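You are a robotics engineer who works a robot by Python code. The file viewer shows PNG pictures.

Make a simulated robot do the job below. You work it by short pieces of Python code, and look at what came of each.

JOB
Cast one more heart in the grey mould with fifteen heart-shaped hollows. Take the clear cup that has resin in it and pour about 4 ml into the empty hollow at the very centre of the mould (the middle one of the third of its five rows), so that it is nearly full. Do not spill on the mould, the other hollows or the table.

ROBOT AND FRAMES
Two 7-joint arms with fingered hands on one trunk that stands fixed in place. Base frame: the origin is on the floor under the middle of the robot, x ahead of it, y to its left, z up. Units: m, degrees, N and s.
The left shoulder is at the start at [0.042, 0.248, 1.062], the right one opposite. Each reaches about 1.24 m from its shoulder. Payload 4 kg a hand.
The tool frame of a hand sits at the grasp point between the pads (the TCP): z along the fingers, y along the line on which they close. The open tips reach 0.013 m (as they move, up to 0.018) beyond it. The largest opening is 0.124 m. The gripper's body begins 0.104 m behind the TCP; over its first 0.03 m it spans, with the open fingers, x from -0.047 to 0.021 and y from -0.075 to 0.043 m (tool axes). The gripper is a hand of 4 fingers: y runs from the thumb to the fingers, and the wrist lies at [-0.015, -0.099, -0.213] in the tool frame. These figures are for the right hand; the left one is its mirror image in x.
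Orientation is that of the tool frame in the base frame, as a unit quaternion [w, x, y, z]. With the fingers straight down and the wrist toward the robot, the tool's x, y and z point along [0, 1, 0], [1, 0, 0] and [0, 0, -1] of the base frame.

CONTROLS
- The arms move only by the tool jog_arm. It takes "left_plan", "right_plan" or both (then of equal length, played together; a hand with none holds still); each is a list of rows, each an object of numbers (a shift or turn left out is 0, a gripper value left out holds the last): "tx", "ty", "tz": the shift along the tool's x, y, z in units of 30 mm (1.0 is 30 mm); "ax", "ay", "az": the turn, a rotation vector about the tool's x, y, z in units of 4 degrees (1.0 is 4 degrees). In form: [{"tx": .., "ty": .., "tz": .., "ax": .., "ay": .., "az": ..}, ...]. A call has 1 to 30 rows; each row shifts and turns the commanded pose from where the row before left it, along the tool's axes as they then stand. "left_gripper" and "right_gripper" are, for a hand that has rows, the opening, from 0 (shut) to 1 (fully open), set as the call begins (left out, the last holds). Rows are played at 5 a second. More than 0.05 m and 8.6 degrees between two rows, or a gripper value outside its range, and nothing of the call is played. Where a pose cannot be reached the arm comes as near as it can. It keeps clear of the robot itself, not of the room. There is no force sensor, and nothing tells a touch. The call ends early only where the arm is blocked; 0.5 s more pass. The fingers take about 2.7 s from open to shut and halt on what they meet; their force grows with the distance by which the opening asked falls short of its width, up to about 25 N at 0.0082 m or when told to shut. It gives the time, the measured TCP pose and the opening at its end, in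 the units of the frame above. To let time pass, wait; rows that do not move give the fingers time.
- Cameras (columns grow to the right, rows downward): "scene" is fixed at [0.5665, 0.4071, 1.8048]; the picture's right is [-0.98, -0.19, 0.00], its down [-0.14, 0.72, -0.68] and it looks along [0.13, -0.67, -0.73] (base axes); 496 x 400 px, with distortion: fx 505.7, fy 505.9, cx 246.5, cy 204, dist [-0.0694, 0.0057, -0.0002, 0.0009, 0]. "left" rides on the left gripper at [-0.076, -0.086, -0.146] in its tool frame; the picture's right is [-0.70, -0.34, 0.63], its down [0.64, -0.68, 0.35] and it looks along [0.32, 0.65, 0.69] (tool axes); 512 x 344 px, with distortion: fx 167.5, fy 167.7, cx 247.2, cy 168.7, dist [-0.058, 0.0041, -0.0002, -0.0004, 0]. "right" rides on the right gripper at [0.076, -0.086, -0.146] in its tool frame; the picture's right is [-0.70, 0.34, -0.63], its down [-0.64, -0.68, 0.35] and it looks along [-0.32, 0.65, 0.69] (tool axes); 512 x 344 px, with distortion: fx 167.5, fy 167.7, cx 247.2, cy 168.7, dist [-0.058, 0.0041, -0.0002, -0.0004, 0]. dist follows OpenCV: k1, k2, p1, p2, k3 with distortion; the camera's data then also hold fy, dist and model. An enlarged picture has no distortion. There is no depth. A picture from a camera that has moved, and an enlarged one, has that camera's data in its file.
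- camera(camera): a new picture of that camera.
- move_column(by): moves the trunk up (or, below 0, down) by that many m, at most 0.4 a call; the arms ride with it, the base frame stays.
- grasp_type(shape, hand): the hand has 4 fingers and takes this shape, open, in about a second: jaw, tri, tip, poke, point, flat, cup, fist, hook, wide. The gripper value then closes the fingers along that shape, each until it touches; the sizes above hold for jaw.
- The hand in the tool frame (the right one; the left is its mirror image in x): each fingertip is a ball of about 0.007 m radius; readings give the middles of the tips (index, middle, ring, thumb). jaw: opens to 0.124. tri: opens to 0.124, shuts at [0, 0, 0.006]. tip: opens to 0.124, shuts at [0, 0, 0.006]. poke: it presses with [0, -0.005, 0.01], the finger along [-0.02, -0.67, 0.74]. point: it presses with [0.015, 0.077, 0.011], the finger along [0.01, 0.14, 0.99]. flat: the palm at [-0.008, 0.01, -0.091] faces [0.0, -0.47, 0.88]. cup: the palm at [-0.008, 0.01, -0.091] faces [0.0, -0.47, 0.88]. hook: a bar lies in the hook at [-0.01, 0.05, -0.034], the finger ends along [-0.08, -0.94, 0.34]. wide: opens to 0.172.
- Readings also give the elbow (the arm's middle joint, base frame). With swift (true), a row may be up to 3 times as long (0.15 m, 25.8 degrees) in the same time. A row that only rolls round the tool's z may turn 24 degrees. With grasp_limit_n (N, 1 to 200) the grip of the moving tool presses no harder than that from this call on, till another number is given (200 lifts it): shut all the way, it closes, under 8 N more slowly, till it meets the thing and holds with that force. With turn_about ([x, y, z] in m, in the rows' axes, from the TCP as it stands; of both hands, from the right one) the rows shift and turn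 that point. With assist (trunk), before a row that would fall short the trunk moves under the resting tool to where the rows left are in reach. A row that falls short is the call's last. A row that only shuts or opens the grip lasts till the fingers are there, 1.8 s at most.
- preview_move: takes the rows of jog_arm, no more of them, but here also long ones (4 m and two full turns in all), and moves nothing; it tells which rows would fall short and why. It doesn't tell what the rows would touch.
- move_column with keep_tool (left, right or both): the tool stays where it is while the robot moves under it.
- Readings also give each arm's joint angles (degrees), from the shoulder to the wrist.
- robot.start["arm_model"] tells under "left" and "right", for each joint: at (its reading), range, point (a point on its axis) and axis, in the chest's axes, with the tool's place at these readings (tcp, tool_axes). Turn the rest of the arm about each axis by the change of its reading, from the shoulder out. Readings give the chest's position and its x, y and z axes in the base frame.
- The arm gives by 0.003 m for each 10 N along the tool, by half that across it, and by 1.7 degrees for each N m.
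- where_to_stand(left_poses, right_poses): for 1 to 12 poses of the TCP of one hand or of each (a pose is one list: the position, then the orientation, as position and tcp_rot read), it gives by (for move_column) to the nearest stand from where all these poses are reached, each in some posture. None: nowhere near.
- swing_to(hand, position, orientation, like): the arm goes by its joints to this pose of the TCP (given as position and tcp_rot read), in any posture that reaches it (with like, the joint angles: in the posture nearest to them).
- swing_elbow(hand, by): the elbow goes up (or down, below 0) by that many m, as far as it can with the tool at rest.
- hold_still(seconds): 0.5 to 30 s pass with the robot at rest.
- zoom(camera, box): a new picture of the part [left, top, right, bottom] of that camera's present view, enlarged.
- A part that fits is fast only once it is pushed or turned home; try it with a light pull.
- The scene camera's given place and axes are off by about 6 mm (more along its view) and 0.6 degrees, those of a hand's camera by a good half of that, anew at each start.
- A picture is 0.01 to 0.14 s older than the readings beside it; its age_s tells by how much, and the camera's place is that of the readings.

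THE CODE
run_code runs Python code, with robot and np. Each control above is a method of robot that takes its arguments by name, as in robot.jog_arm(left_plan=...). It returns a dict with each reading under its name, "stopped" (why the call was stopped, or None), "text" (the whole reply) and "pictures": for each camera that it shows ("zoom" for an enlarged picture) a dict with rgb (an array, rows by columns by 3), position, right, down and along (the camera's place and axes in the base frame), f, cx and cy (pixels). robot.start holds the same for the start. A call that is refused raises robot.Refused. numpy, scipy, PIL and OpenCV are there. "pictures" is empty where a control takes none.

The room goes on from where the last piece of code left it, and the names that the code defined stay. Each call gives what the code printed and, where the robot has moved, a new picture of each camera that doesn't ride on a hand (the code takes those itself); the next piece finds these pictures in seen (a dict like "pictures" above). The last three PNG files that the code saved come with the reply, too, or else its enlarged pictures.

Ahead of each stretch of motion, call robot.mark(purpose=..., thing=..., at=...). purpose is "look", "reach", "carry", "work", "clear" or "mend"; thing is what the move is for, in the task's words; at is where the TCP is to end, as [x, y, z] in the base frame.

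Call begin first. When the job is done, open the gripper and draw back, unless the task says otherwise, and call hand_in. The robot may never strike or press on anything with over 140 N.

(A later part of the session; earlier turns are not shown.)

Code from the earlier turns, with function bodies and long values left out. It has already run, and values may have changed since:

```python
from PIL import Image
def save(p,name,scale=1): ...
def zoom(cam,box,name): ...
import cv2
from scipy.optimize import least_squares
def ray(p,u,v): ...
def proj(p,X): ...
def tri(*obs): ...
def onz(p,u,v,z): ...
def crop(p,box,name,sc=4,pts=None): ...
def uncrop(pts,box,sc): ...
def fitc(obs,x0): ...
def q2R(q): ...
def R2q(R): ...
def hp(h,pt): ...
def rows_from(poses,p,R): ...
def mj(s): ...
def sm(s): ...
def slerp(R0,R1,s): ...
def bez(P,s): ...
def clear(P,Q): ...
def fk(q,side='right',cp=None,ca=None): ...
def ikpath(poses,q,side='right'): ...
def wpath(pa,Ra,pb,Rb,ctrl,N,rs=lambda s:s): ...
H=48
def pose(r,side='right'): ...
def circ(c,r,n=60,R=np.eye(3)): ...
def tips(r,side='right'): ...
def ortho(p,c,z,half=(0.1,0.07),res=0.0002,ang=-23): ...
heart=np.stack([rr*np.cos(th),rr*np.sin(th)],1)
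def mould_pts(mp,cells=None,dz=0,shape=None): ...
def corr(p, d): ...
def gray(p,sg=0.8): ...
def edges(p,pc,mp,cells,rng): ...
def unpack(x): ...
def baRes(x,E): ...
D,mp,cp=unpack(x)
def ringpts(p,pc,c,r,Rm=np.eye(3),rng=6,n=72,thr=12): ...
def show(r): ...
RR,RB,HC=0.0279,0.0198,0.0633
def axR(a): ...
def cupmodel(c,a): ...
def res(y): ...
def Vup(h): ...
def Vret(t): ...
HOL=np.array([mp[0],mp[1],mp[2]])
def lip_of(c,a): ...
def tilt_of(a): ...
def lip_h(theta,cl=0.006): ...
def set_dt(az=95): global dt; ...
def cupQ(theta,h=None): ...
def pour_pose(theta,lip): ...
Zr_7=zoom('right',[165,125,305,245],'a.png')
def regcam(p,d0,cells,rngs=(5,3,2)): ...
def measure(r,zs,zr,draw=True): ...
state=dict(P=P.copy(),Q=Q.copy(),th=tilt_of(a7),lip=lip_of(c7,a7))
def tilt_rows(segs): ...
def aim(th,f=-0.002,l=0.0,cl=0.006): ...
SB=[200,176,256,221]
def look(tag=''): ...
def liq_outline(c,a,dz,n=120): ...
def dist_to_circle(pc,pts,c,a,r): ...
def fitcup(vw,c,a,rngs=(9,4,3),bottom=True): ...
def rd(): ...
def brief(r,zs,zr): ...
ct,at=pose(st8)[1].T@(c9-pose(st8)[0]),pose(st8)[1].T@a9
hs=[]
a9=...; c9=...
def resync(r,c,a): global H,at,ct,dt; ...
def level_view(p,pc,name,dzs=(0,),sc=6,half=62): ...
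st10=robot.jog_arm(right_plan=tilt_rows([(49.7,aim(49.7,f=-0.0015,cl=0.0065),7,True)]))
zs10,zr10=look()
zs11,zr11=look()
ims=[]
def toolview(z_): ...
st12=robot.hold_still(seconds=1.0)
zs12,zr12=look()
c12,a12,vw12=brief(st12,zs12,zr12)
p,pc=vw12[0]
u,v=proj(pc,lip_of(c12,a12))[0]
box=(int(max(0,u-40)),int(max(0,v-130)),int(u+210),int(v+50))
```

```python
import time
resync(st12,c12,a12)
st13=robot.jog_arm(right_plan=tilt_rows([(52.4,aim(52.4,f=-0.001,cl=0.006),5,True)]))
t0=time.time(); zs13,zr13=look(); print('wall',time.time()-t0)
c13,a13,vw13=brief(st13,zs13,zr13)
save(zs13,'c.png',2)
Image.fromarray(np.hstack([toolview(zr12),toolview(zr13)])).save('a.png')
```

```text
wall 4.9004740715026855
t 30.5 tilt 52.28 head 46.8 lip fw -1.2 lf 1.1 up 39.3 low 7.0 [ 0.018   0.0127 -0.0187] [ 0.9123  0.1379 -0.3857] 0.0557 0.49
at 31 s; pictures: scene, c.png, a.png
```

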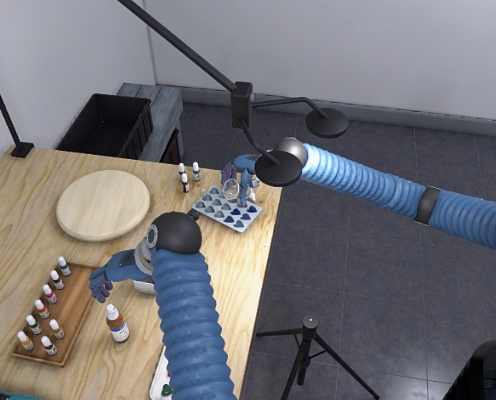

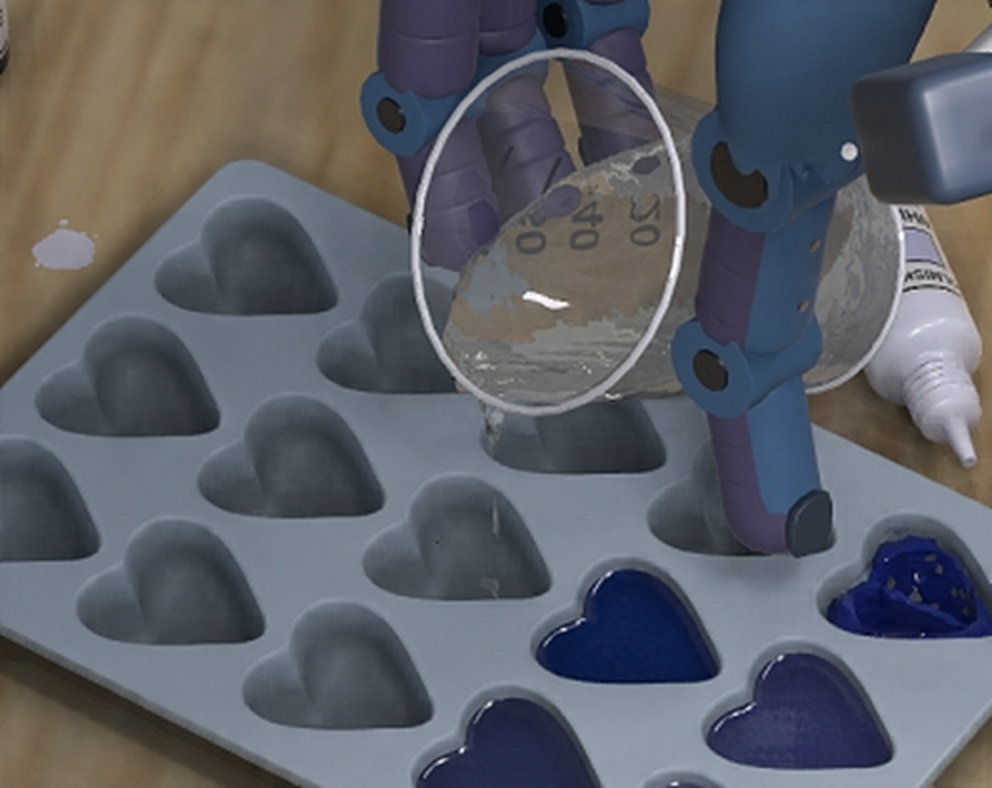

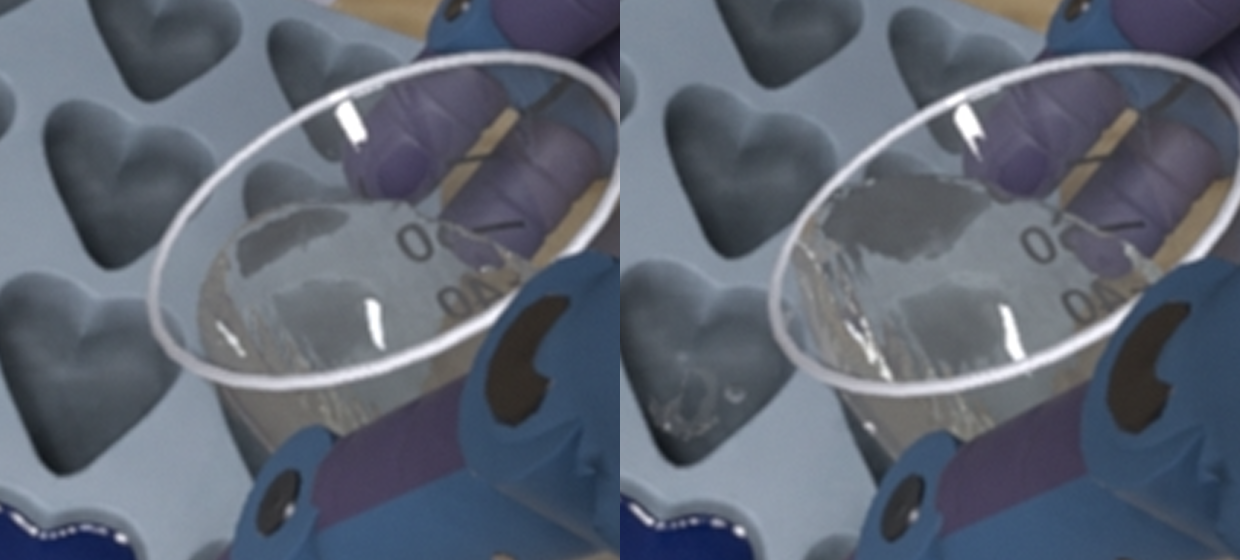

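```python
rows=tilt_rows([(47.4,aim(47.4,f=0.005,cl=0.006),3,False)])
zs14=robot.zoom(camera='scene',box=SB)['pictures']['zoom']
st15=robot.jog_arm(right_plan=rows)
zs15,zr15=look()
c15,a15,vw15=brief(st15,zs15,zr15)
save(zs14,'b.png',2); save(zs15,'c.png',2); save(zr15,'a.png',2)
```

```text
t 34.9 tilt 46.88 head 46.0 lip fw 5.4 lf -0.4 up 43.1 low 5.7 [ 0.0168  0.0126 -0.0168] [ 0.9093  0.1451 -0.39  ] 0.0546 0.35
at 36 s; pictures: scene, b.png, c.png, a.png
```

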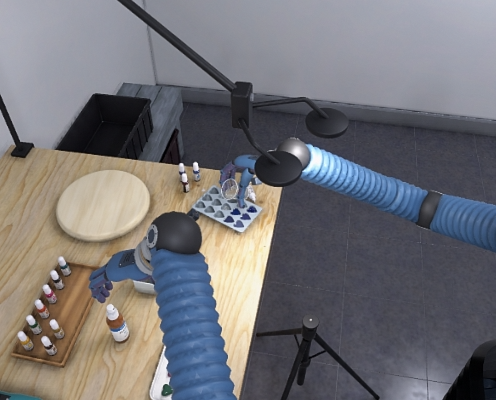

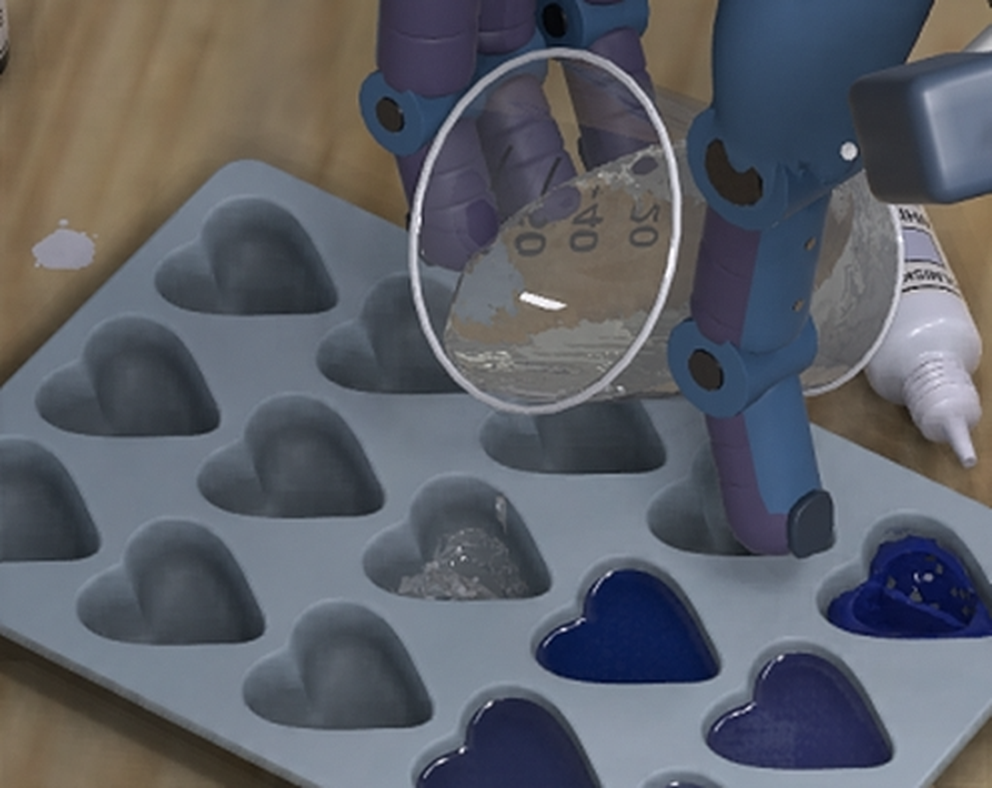

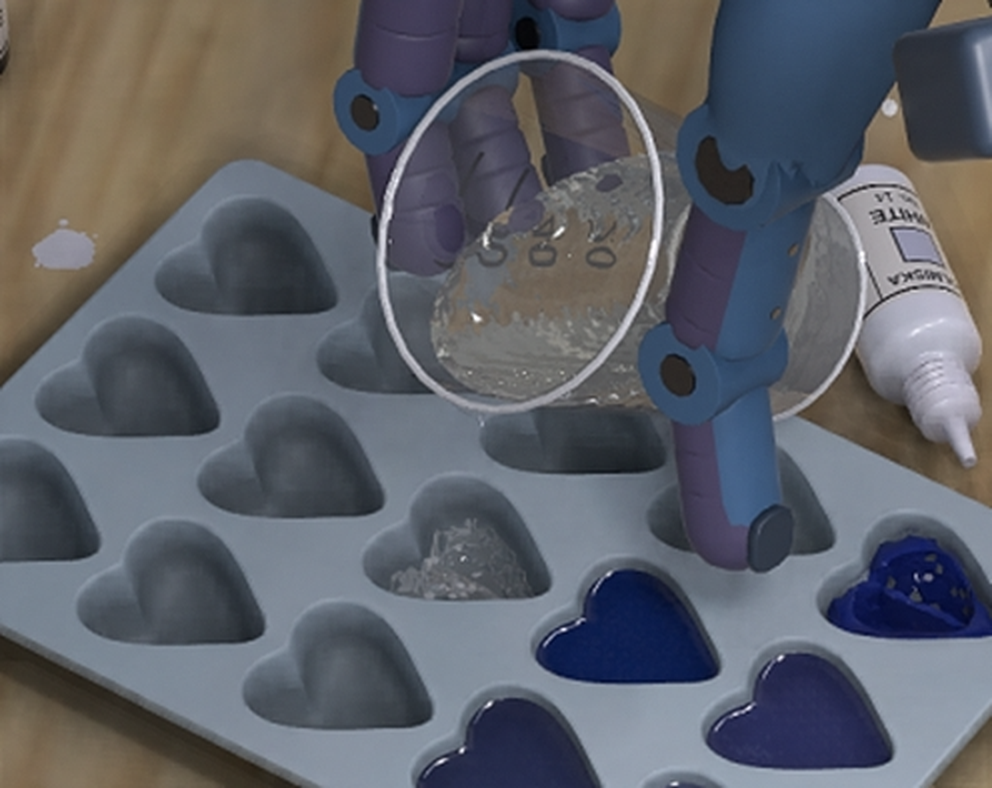

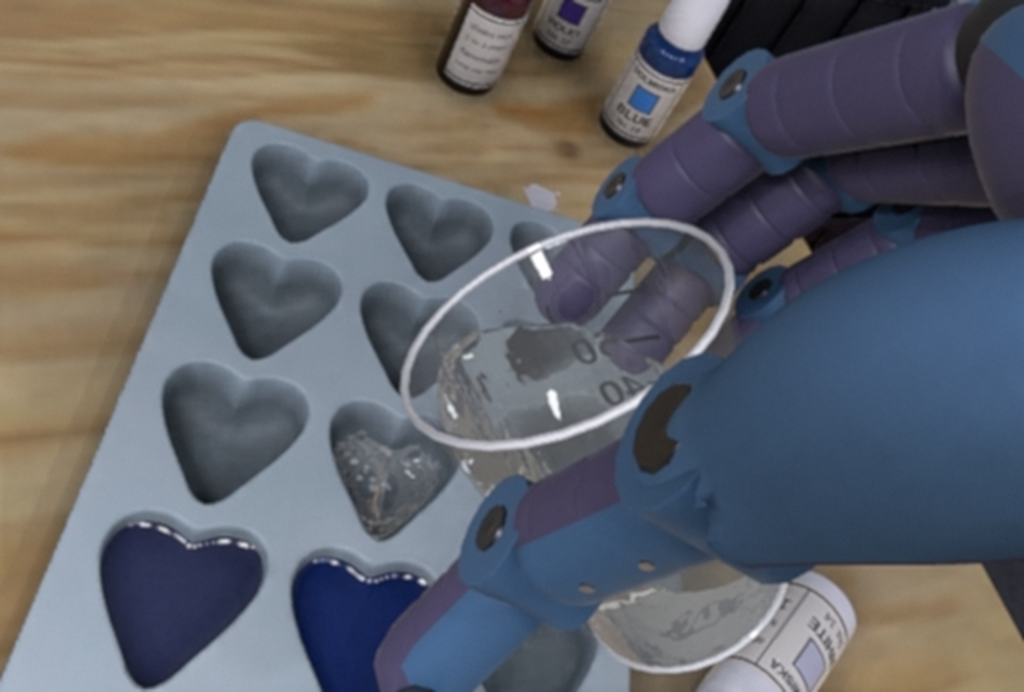

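```python
HB=[212,196,248,222]
def closeup():
    a=robot.zoom(camera='scene',box=HB)['pictures']['zoom']; b=robot.zoom(camera='right',box=[172,195,232,250])['pictures']['zoom']; return a,b
hs16,hr16=closeup()
zs16,zr16=look()
c16,a16,vw16=brief(st15,zs16,zr16)
save(hs16,'b.png',2); save(hr16,'a.png',2); save(zs16,'c.png',2)
```

```text
t 34.9 tilt 46.89 head 46.1 lip fw 5.4 lf -0.4 up 43.1 low 5.8 [ 0.0168  0.0126 -0.0168] [ 0.9095  0.1446 -0.3898] 0.0546 0.44
at 37 s; pictures: b.png, a.png, c.png
```

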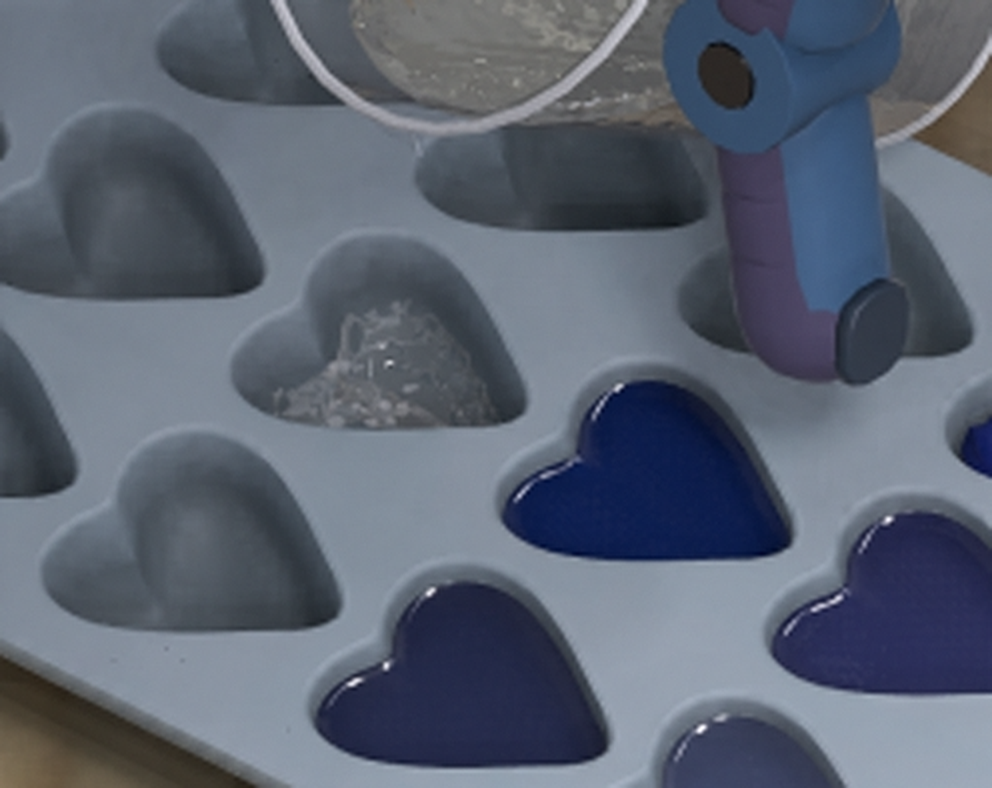

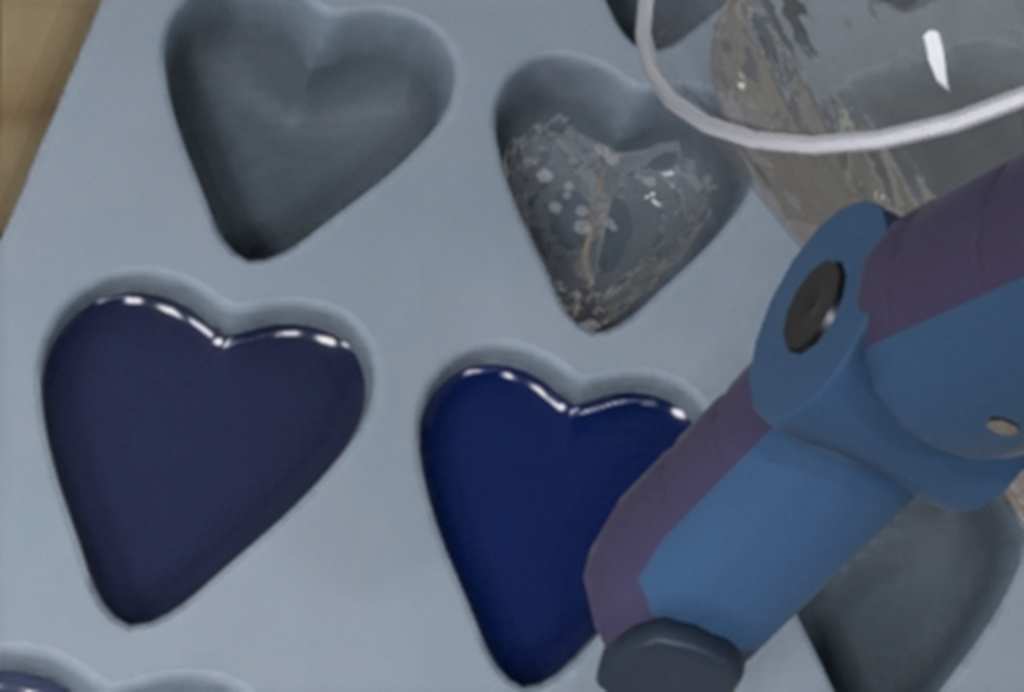

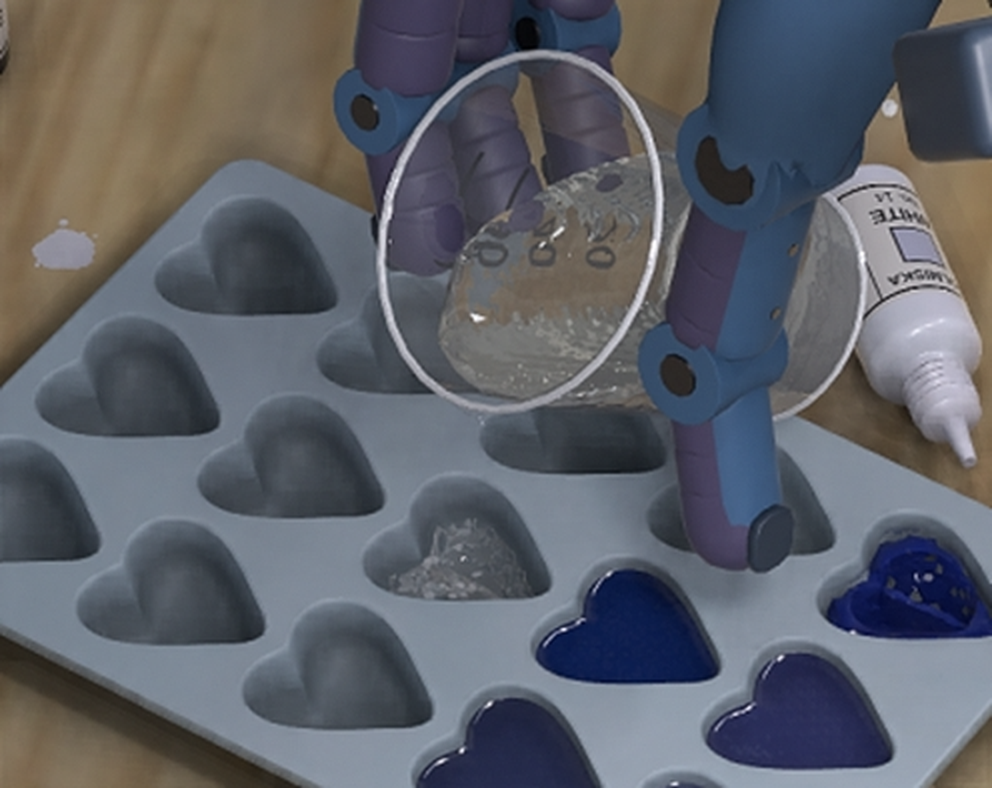

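```python
dr16,_,_=regcam(zr16,D['Rm'],[(0,1),(1,1),(2,1)],rngs=(4,2))
ps,pr=corr(hs16,D['S']),corr(hr16,dr16)
def mf(X):
    a=np.radians(mp[3]); d=X-HOL; return np.array([d[0]*np.cos(a)+d[1]*np.sin(a),-d[0]*np.sin(a)+d[1]*np.cos(a),d[2]])*1e3
def t2(a,b,ps=ps,pr=pr):
    X,e=tri((ps,*uncrop([a],(0,0),2)[0]),(pr,*uncrop([b],(0,0),2)[0])); return mf(X).round(1),e
print('pool notch',t2((338,360),(612,152)))
print('blue notch',t2((580,459),(570,411)))
print('violet notch',t2((391,661),(222,342)))
print('top notch (0,1)',t2((116,497),(330,10)))
def inset(d):
    t=np.roll(heart,-1,0)-np.roll(heart,1,0); n=np.stack([t[:,1],-t[:,0]],1); n/=np.linalg.norm(n,axis=1)[:,None]; return heart-n*d
def area(sh): return 0.5*abs((sh[:,0]*np.roll(sh[:,1],-1)-sh[:,1]*np.roll(sh[:,0],-1)).sum())*1e6*mp[4]**2
def fitpool(cell,obs):
    def res(y):
        r=[]
        M=mould_pts(mp,[cell],dz=y[0]*1e-3,shape=heart*y[1])[:,:2]
        for pc,pts in obs:
            for u,v in uncrop(pts,(0,0),2):
                X=onz(pc,u,v,mp[2]+y[0]*1e-3)[:2]; r.append(cv2.pointPolygonTest((M*1e3-HOL[:2]*1e3).astype(np.float32),tuple(map(float,X*1e3-HOL[:2]*1e3)),True))
        return r
    o=least_squares(res,[-5,0.9],diff_step=1e-2); return o.x,np.std(o.fun),area(heart*o.x[1])
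print(area(heart))
print('pool',fitpool((0,0),[(ps,[(277,400),(300,380),(336,360),(345,320),(395,302),(435,320),(465,355),(490,395)]),(pr,[(505,155),(530,128),(560,118),(590,138),(612,152),(650,146),(685,145),(715,182)])]))
print('blue',fitpool((-1,0),[(ps,[(503,515),(530,478),(580,459),(597,403),(650,380),(715,412),(760,468),(788,525)]),(pr,[(422,430),(445,380),(490,366),(535,387),(570,410),(640,396),(685,412)])]))
crop(hs16,(90,90,410,300),'b.png',3,[(proj(ps,mould_pts(mp,[(0,0),(-1,0)])),(255,255,0))]);
```

```text
pool notch (array([ 6.1, -0.2, -6.2]), [0.0001, 0.0001])
blue notch (array([-23.5,  -0.7,  -3.7]), [0.0001, 0.0001])
violet notch (array([-23.2,  31.8,  -3.9]), [0.0, 0.0])
top notch (0,1) (array([10.6, 31.8,  0.3]), [0.0003, 0.0003])
591.1270881340787
pool (array([-7.7584,  0.7724]), np.float64(0.8054928944497228), np.float64(352.65010151122243))
blue (array([-3.1362,  0.9315]), np.float64(0.749164034174709), np.float64(512.914169979067))
at 37 s; pictures: b.png
```

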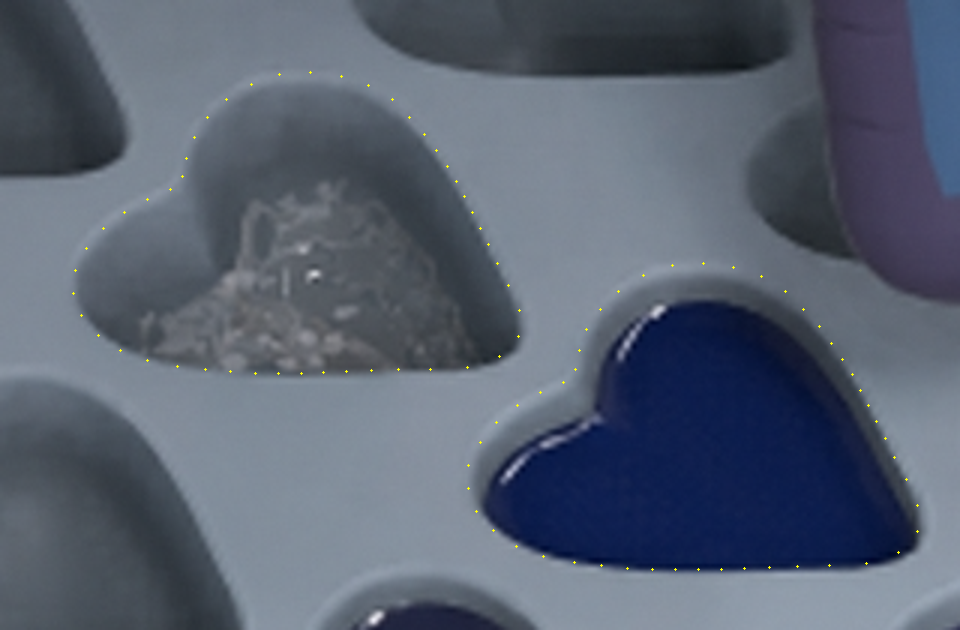

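```python
a_=np.radians(mp[3]); e1=np.array([np.cos(a_),np.sin(a_),0]); e2=np.array([-np.sin(a_),np.cos(a_),0])
def on_sym(pc,uv,cell):
    o,d=ray(pc,*uv); c=HOL+0.032*mp[4]*(cell[0]*e1+cell[1]*e2); X=o+d*((c-o)@e2)/(d@e2); return mf(X)-np.array([cell[0],cell[1],0])*32*mp[4]
def enh(p,box,name,sc=6):
    a=np.asarray(p['rgb']).astype(np.float32)[box[1]:box[3],box[0]:box[2]]; a=cv2.GaussianBlur(a,(0,0),0.7); lo,hi_=np.percentile(a,[0.5,99]); a=np.clip((a-lo)/(hi_-lo),0,1)*255
    Image.fromarray(a.astype(np.uint8)).resize(((box[2]-box[0])*sc,(box[3]-box[1])*sc),Image.BICUBIC).save(name)
enh(hs16,(10,200,190,330),'a.png'); enh(hr16,(70,0,240,140),'b.png')
for uv in [(116,497),(122,540),(135,580),(157,610)]: print(on_sym(ps,uncrop([uv],(0,0),2)[0],(0,1)))
for z_,nm in [(zs13,'13'),(zs14,'14'),(zs15,'15')]:
    c_,aa,n_,e_=fitcup([(z_,corr(z_,D['S']))],c13 if nm!='15' else c15,a13 if nm!='15' else a15); print(nm,c_,tilt_of(aa),n_)
zc=zoom('scene',[240,198,262,218],'c.png')
```

```text
[9.9013 0.     0.93  ]
[ 9.5627 -0.     -5.3214]
[  8.2865   0.     -10.5845]
[  5.742    0.     -13.5735]
13 [ 0.8042 -0.5248  0.822 ] 52.10740732814388 [120, 19]
14 [ 0.8049 -0.5257  0.8213] 52.056986554222505 [120, 21]
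15 [ 0.8081 -0.5224  0.8238] 46.922382821569315 [120, 26]
c.png (394, 496, 3) {'position': array([0.5665, 0.4071, 1.8048]), 'right': array([-0.9816, -0.1911,  0.    ]), 'down': array([-0.1403,  0.7206, -0.6791]), 'along': array([ 0.1298, -0.6665, -0.7341]), 'f': 7535.4, 'cx': 180.5, 'cy': 137.3, 'age_s': 0.087}
at 37 s; pictures: a.png, b.png, c.png
```

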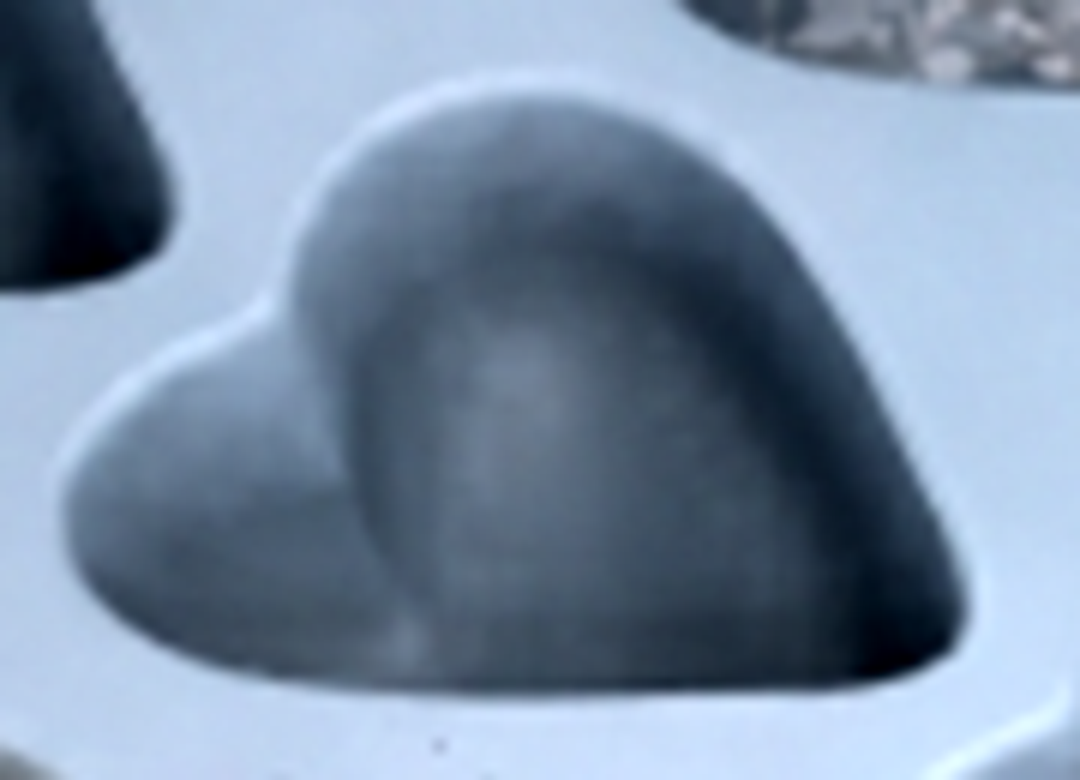

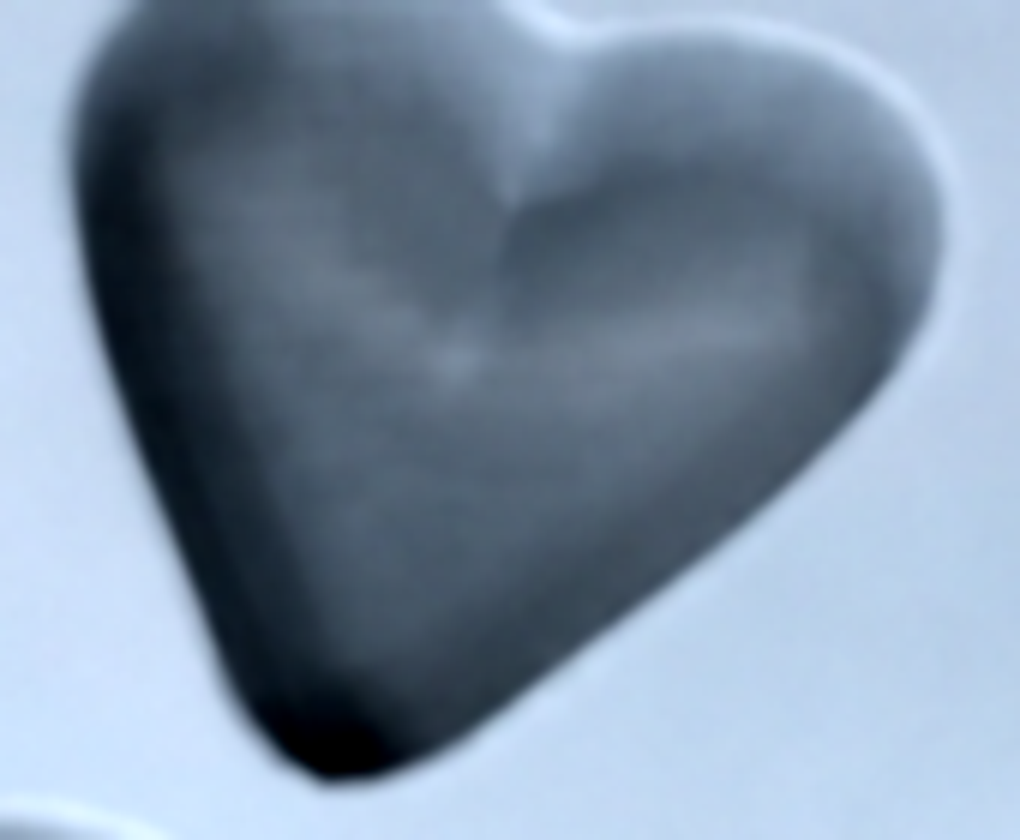

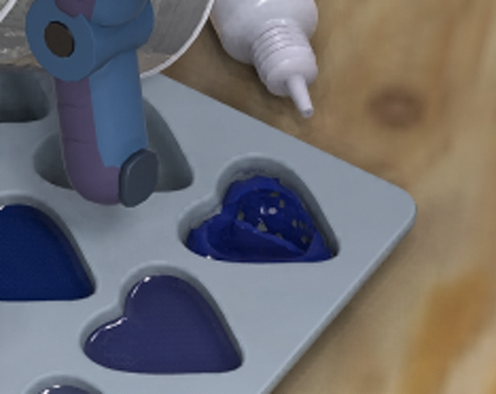

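```python
X,e=tri((ps,77.1,305.4),(pr,145.4,60.4)); print('bottom',mf(X)-[0,32*mp[4],0],e)
resync(st15,c16,a16)
robot.mark(purpose='work',thing='pour resin into the centre hollow',at=[float(v) for v in pour_pose(53.4,aim(53.4,f=0.006))[0]])
st17=robot.jog_arm(right_plan=tilt_rows([(53.4,aim(53.4,f=0.006,cl=0.0055),6,True)]))
zs17=robot.zoom(camera='scene',box=SB)['pictures']['zoom']
st18=robot.hold_still(seconds=0.5)
zs18,zr18=look()
print(st17['time_s'])
c18,a18,vw18=brief(st18,zs18,zr18)
save(zs17,'b.png',2); save(zs18,'c.png',2); save(zr18,'a.png',2)
```

```text
bottom [  6.1872  -0.277  -14.4135] [0.0001, 0.0001]
38.4
t 39.3 tilt 54.06 head 46.3 lip fw 5.8 lf 0.4 up 36.9 low 6.4 [ 0.0163  0.0135 -0.0175] [ 0.9109  0.1436 -0.3867] 0.0549 0.38
at 40 s; pictures: scene, b.png, c.png, a.png
```

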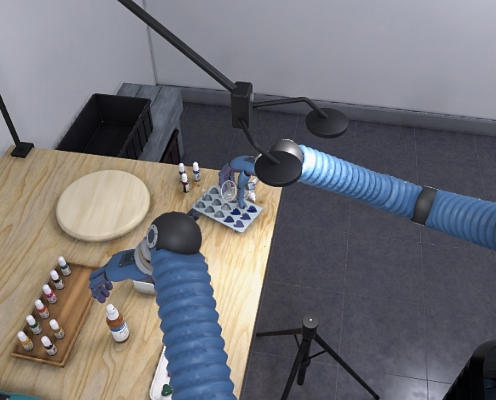

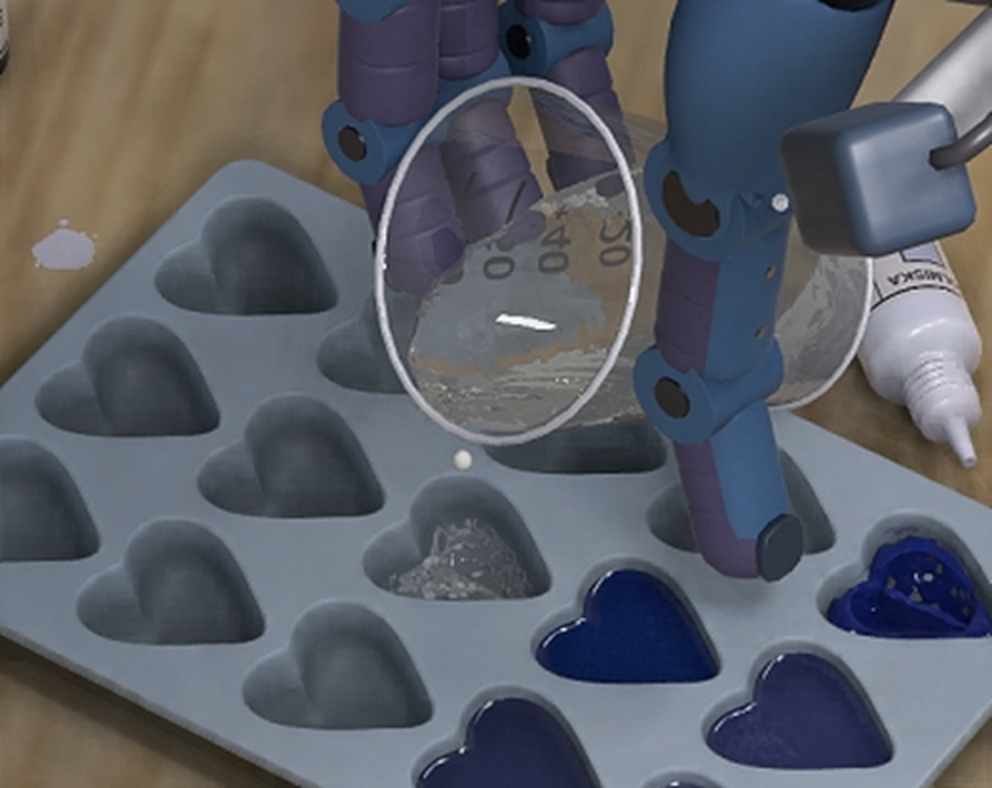

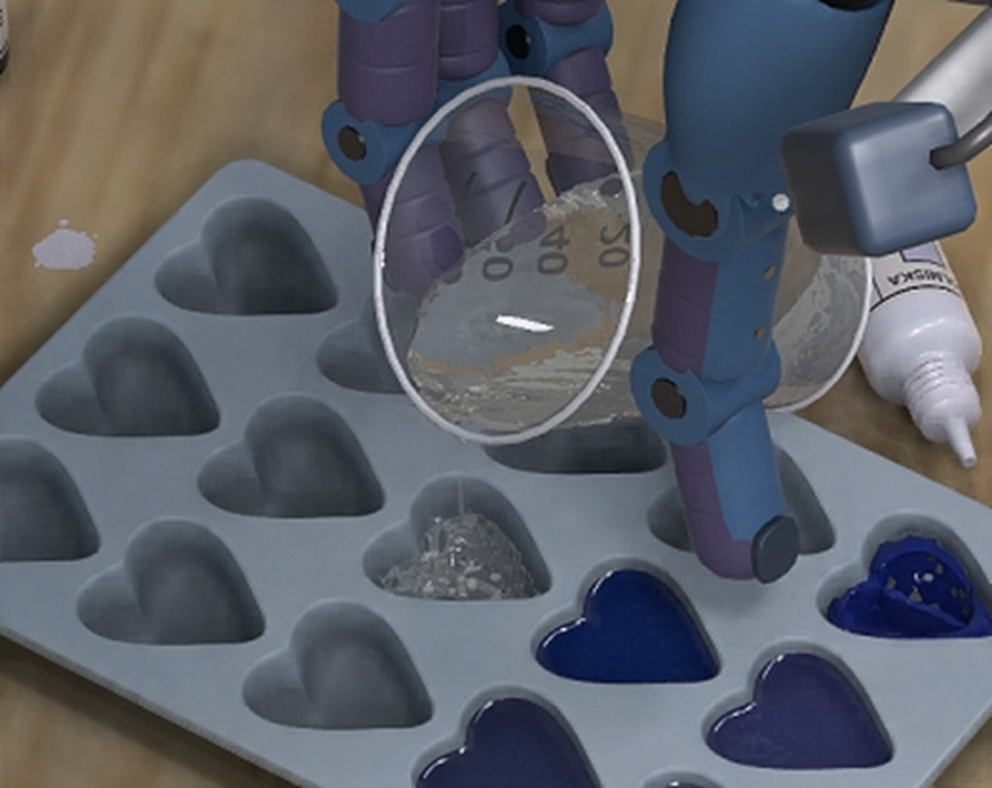

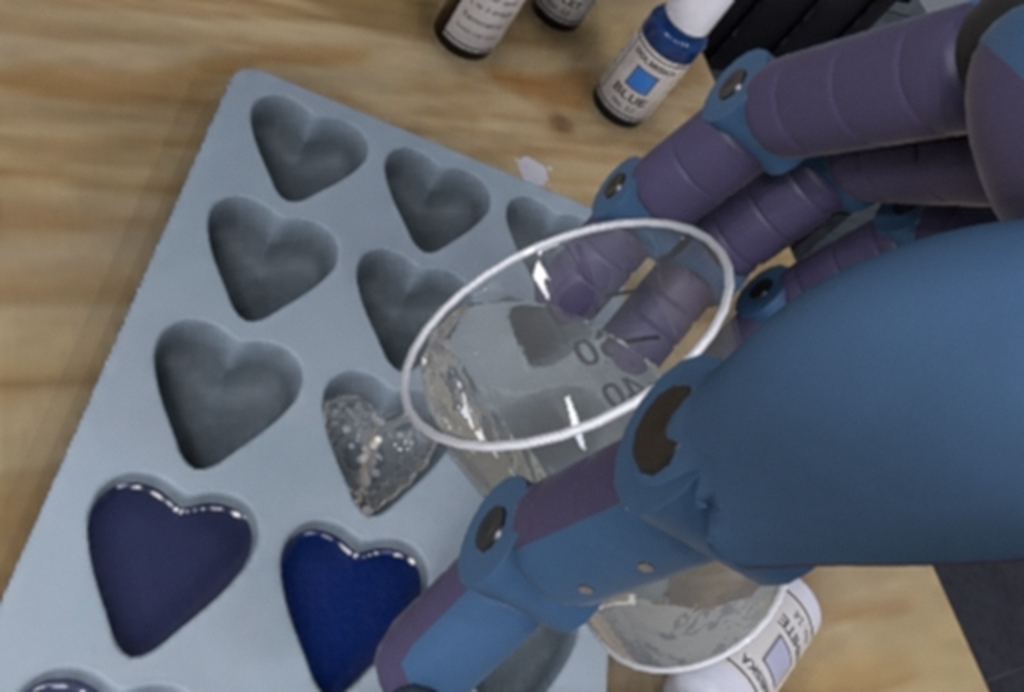

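```python
REF=np.asarray(zs12['rgb']).astype(np.float32)
def pool_edge(z_,dbg=False):
    A=np.asarray(z_['rgb']).astype(np.float32)
    sub=(slice(232,300),slice(205,262))
    g=np.median(A[300:330,200:260]/REF[300:330,200:260],axis=(0,1))
    d=(A/g-REF)[sub]; d=cv2.GaussianBlur(d,(0,0),0.8)
    m=d[...,0]-0.5*d[...,2]
    tex=np.abs(d.mean(2)-cv2.GaussianBlur(d.mean(2),(0,0),2.5))
    prof=m[:,[19,20,21,22,29,30,31,32,33]].mean(1)
    if dbg: print(np.round(prof[:40],0).astype(int))
    return m,prof
ims=[]
for z_ in (zs13,zs14,zs16,zs17,zs18):
    m,prof=pool_edge(z_,True); ims.append(np.clip(m*8+60,0,255).astype(np.uint8))
Image.fromarray(np.hstack(ims)).resize((57*5*4,68*4),Image.NEAREST).save('a.png')
pc=corr(zs18,D['S'])
for dz,sc_ in [(0,1),(-0.001,.965),(-0.002,.95),(-0.0035,.93),(-0.005,.89),(-0.0065,.84),(-0.0078,.78)]:
    uv=proj(pc,mould_pts(mp,[(0,0)],dz=dz,shape=heart*sc_)); print(dz,uv[uv[:,1].argmin()])
```

```text
[1 1 1 1 0 0 0 0 0 1 1 1 1 1 0 0 1 1 1 1 1 1 1 1 1 1 0 0 0 0 0 0 0 0 0 0 0
 0 0 0]
[1 1 1 1 1 1 0 0 0 0 1 1 1 1 1 1 1 1 1 1 1 1 1 1 0 0 0 0 0 0 1 2 5 6 5 7 8
 8 7 9]
[-2 -2 -1 -1 -1 -1 -1 -1 -1 -1 -1 -1 -1 -1 -1 -1 -1 -1 -1 -1 -1 -1 -1 -1
  0  0  0  2  4  5  6  7  8  8  8  8  8  8  6  7]
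[ 7  5  2  0 -1 -1 -1 -1 -1 -1 -1 -1 -1  0 -1 -1 -1  0  0  0  0  0  0  0
  0  0  1  4  6  6  7  9 10 10  9  9  9  8  7  8]
[-1 -1 -1 -1 -1 -1 -1 -1 -1 -1 -1 -1 -1 -1 -1 -1 -1  0  0  0  0  0  1  1
  4  7 10 12 13 13 14 13 11  9  9  9  9  9  9  9]
0 [230.8921 235.9024]
-0.001 [230.9702 239.318 ]
-0.002 [231.0718 241.997 ]
-0.0035 [231.2272 245.9196]
-0.005 [231.3587 250.5727]
-0.0065 [231.4784 255.5894]
-0.0078 [231.5624 260.5478]
at 40 s; pictures: a.png
```

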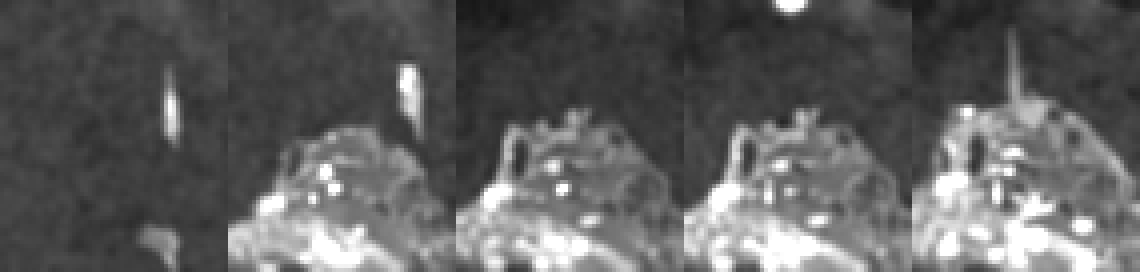

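```python
def edge_row(z_):
    m,prof=pool_edge(z_); ok=(prof[:-2]>=3)&(prof[1:-1]>=3)&(prof[2:]>=3); ok[:5]=False
    return 232+int(np.argmax(ok)) if ok.any() else None
cut=tilt_rows([(47.0,aim(47.0,f=0.008,cl=0.006),3,False)])
seq=[]
for i in range(5):
    z_=robot.zoom(camera='scene',box=SB)['pictures']['zoom']; e=edge_row(z_); seq.append((z_,e))
    if e is None or e<=250 or i==4: break
    if e>=253: robot.hold_still(seconds=0.5)
st19=robot.jog_arm(right_plan=cut)
st19=robot.hold_still(seconds=0.8)
zs19,zr19=look(); hs19,hr19=closeup()
print([e for _,e in seq],edge_row(zs19))
c19,a19,vw19=brief(st19,zs19,zr19)
Image.fromarray(np.hstack([np.asarray(z_['rgb']).astype(np.uint8)[190:310,170:290] for z_ in [s_[0] for s_ in seq]+[zs19]])).resize(((len(seq)+1)*240,240),Image.BICUBIC).save('b.png')
save(zs19,'c.png',2); save(hr19,'a.png',2)
```

```text
[249] 245
t 43.8 tilt 47.02 head 47.1 lip fw 8.0 lf 1.3 up 45.0 low 7.8 [ 0.0168  0.0133 -0.0179] [ 0.9084  0.1358 -0.3954] 0.0553 0.48
at 45 s; pictures: scene, b.png, c.png, a.png
```

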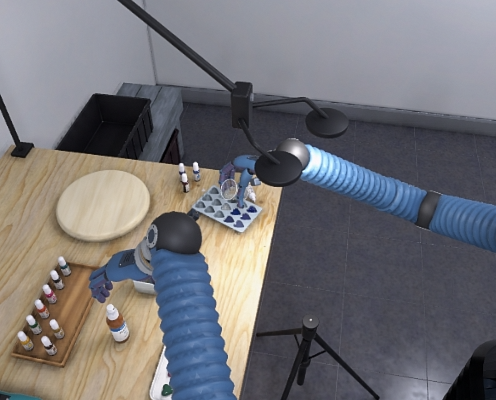

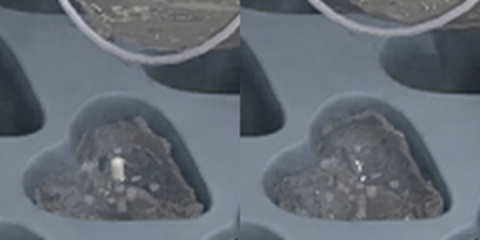

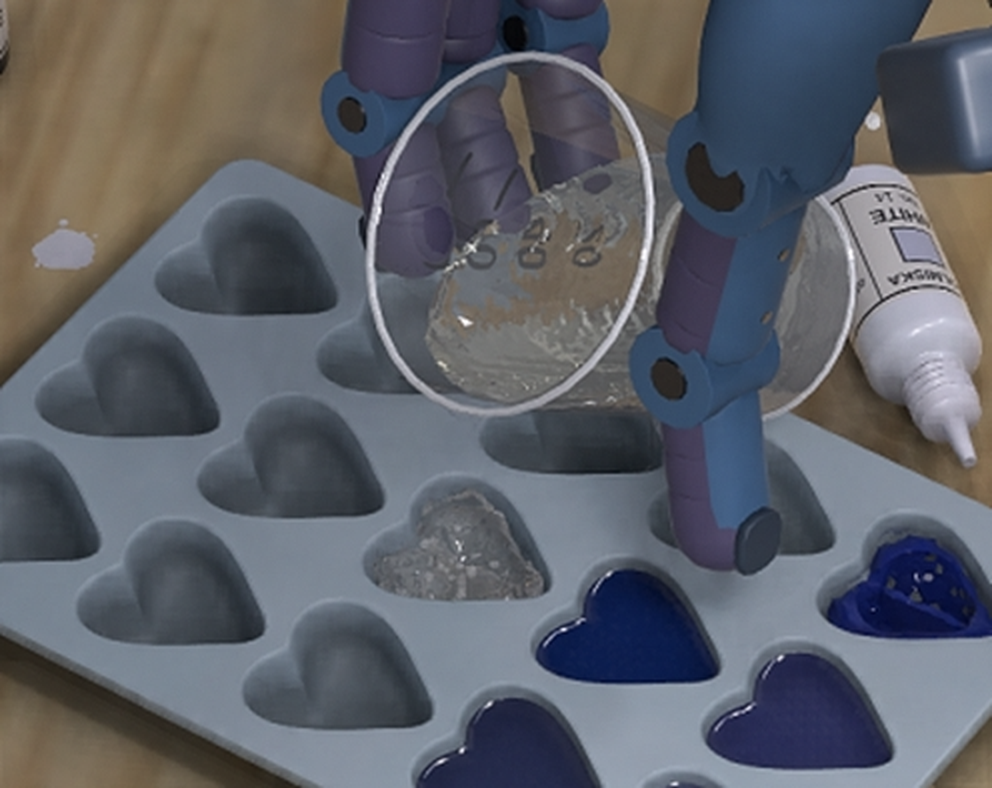

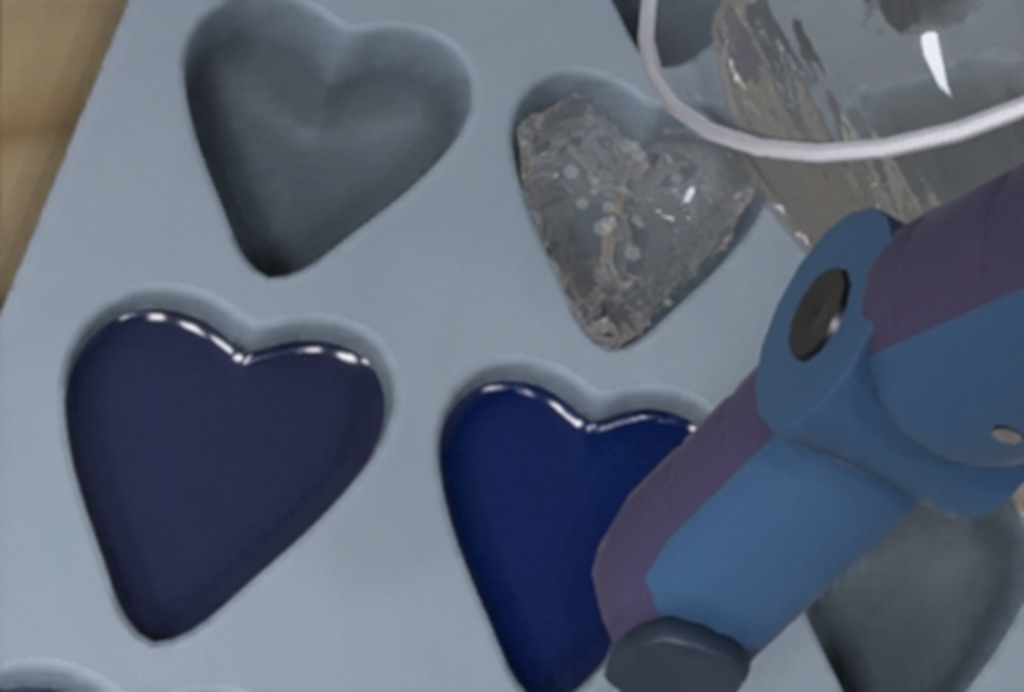

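```python
zs20,zr20=look(); hs20,hr20=closeup()
c20,a20,vw20=brief(st19,zs20,zr20); print(edge_row(zs20))
dr20,_,_=regcam(zr20,D['Rm'],[(0,1),(1,1),(2,1)],rngs=(4,2))
ps,pr=corr(hs20,D['S']),corr(hr20,dr20)
lv_=[(-0.002,.95,(255,0,0)),(-0.0035,.93,(0,255,0)),(-0.005,.89,(255,255,0))]
save(hs20,'c.png',2)
crop(hs20,(100,100,290,230),'b.png',5,[(proj(ps,mould_pts(mp,[(0,0)],dz=dz,shape=heart*s_)),col) for dz,s_,col in lv_])
crop(hr20,(240,20,400,190),'a.png',5,[(proj(pr,mould_pts(mp,[(0,0)],dz=dz,shape=heart*s_)),col) for dz,s_,col in lv_]);
```

```text
t 43.8 tilt 47.01 head 47.1 lip fw 8.0 lf 1.3 up 45.1 low 7.8 [ 0.0169  0.0133 -0.018 ] [ 0.9083  0.1363 -0.3955] 0.0553 0.45
245
at 45 s; pictures: c.png, b.png, a.png
```

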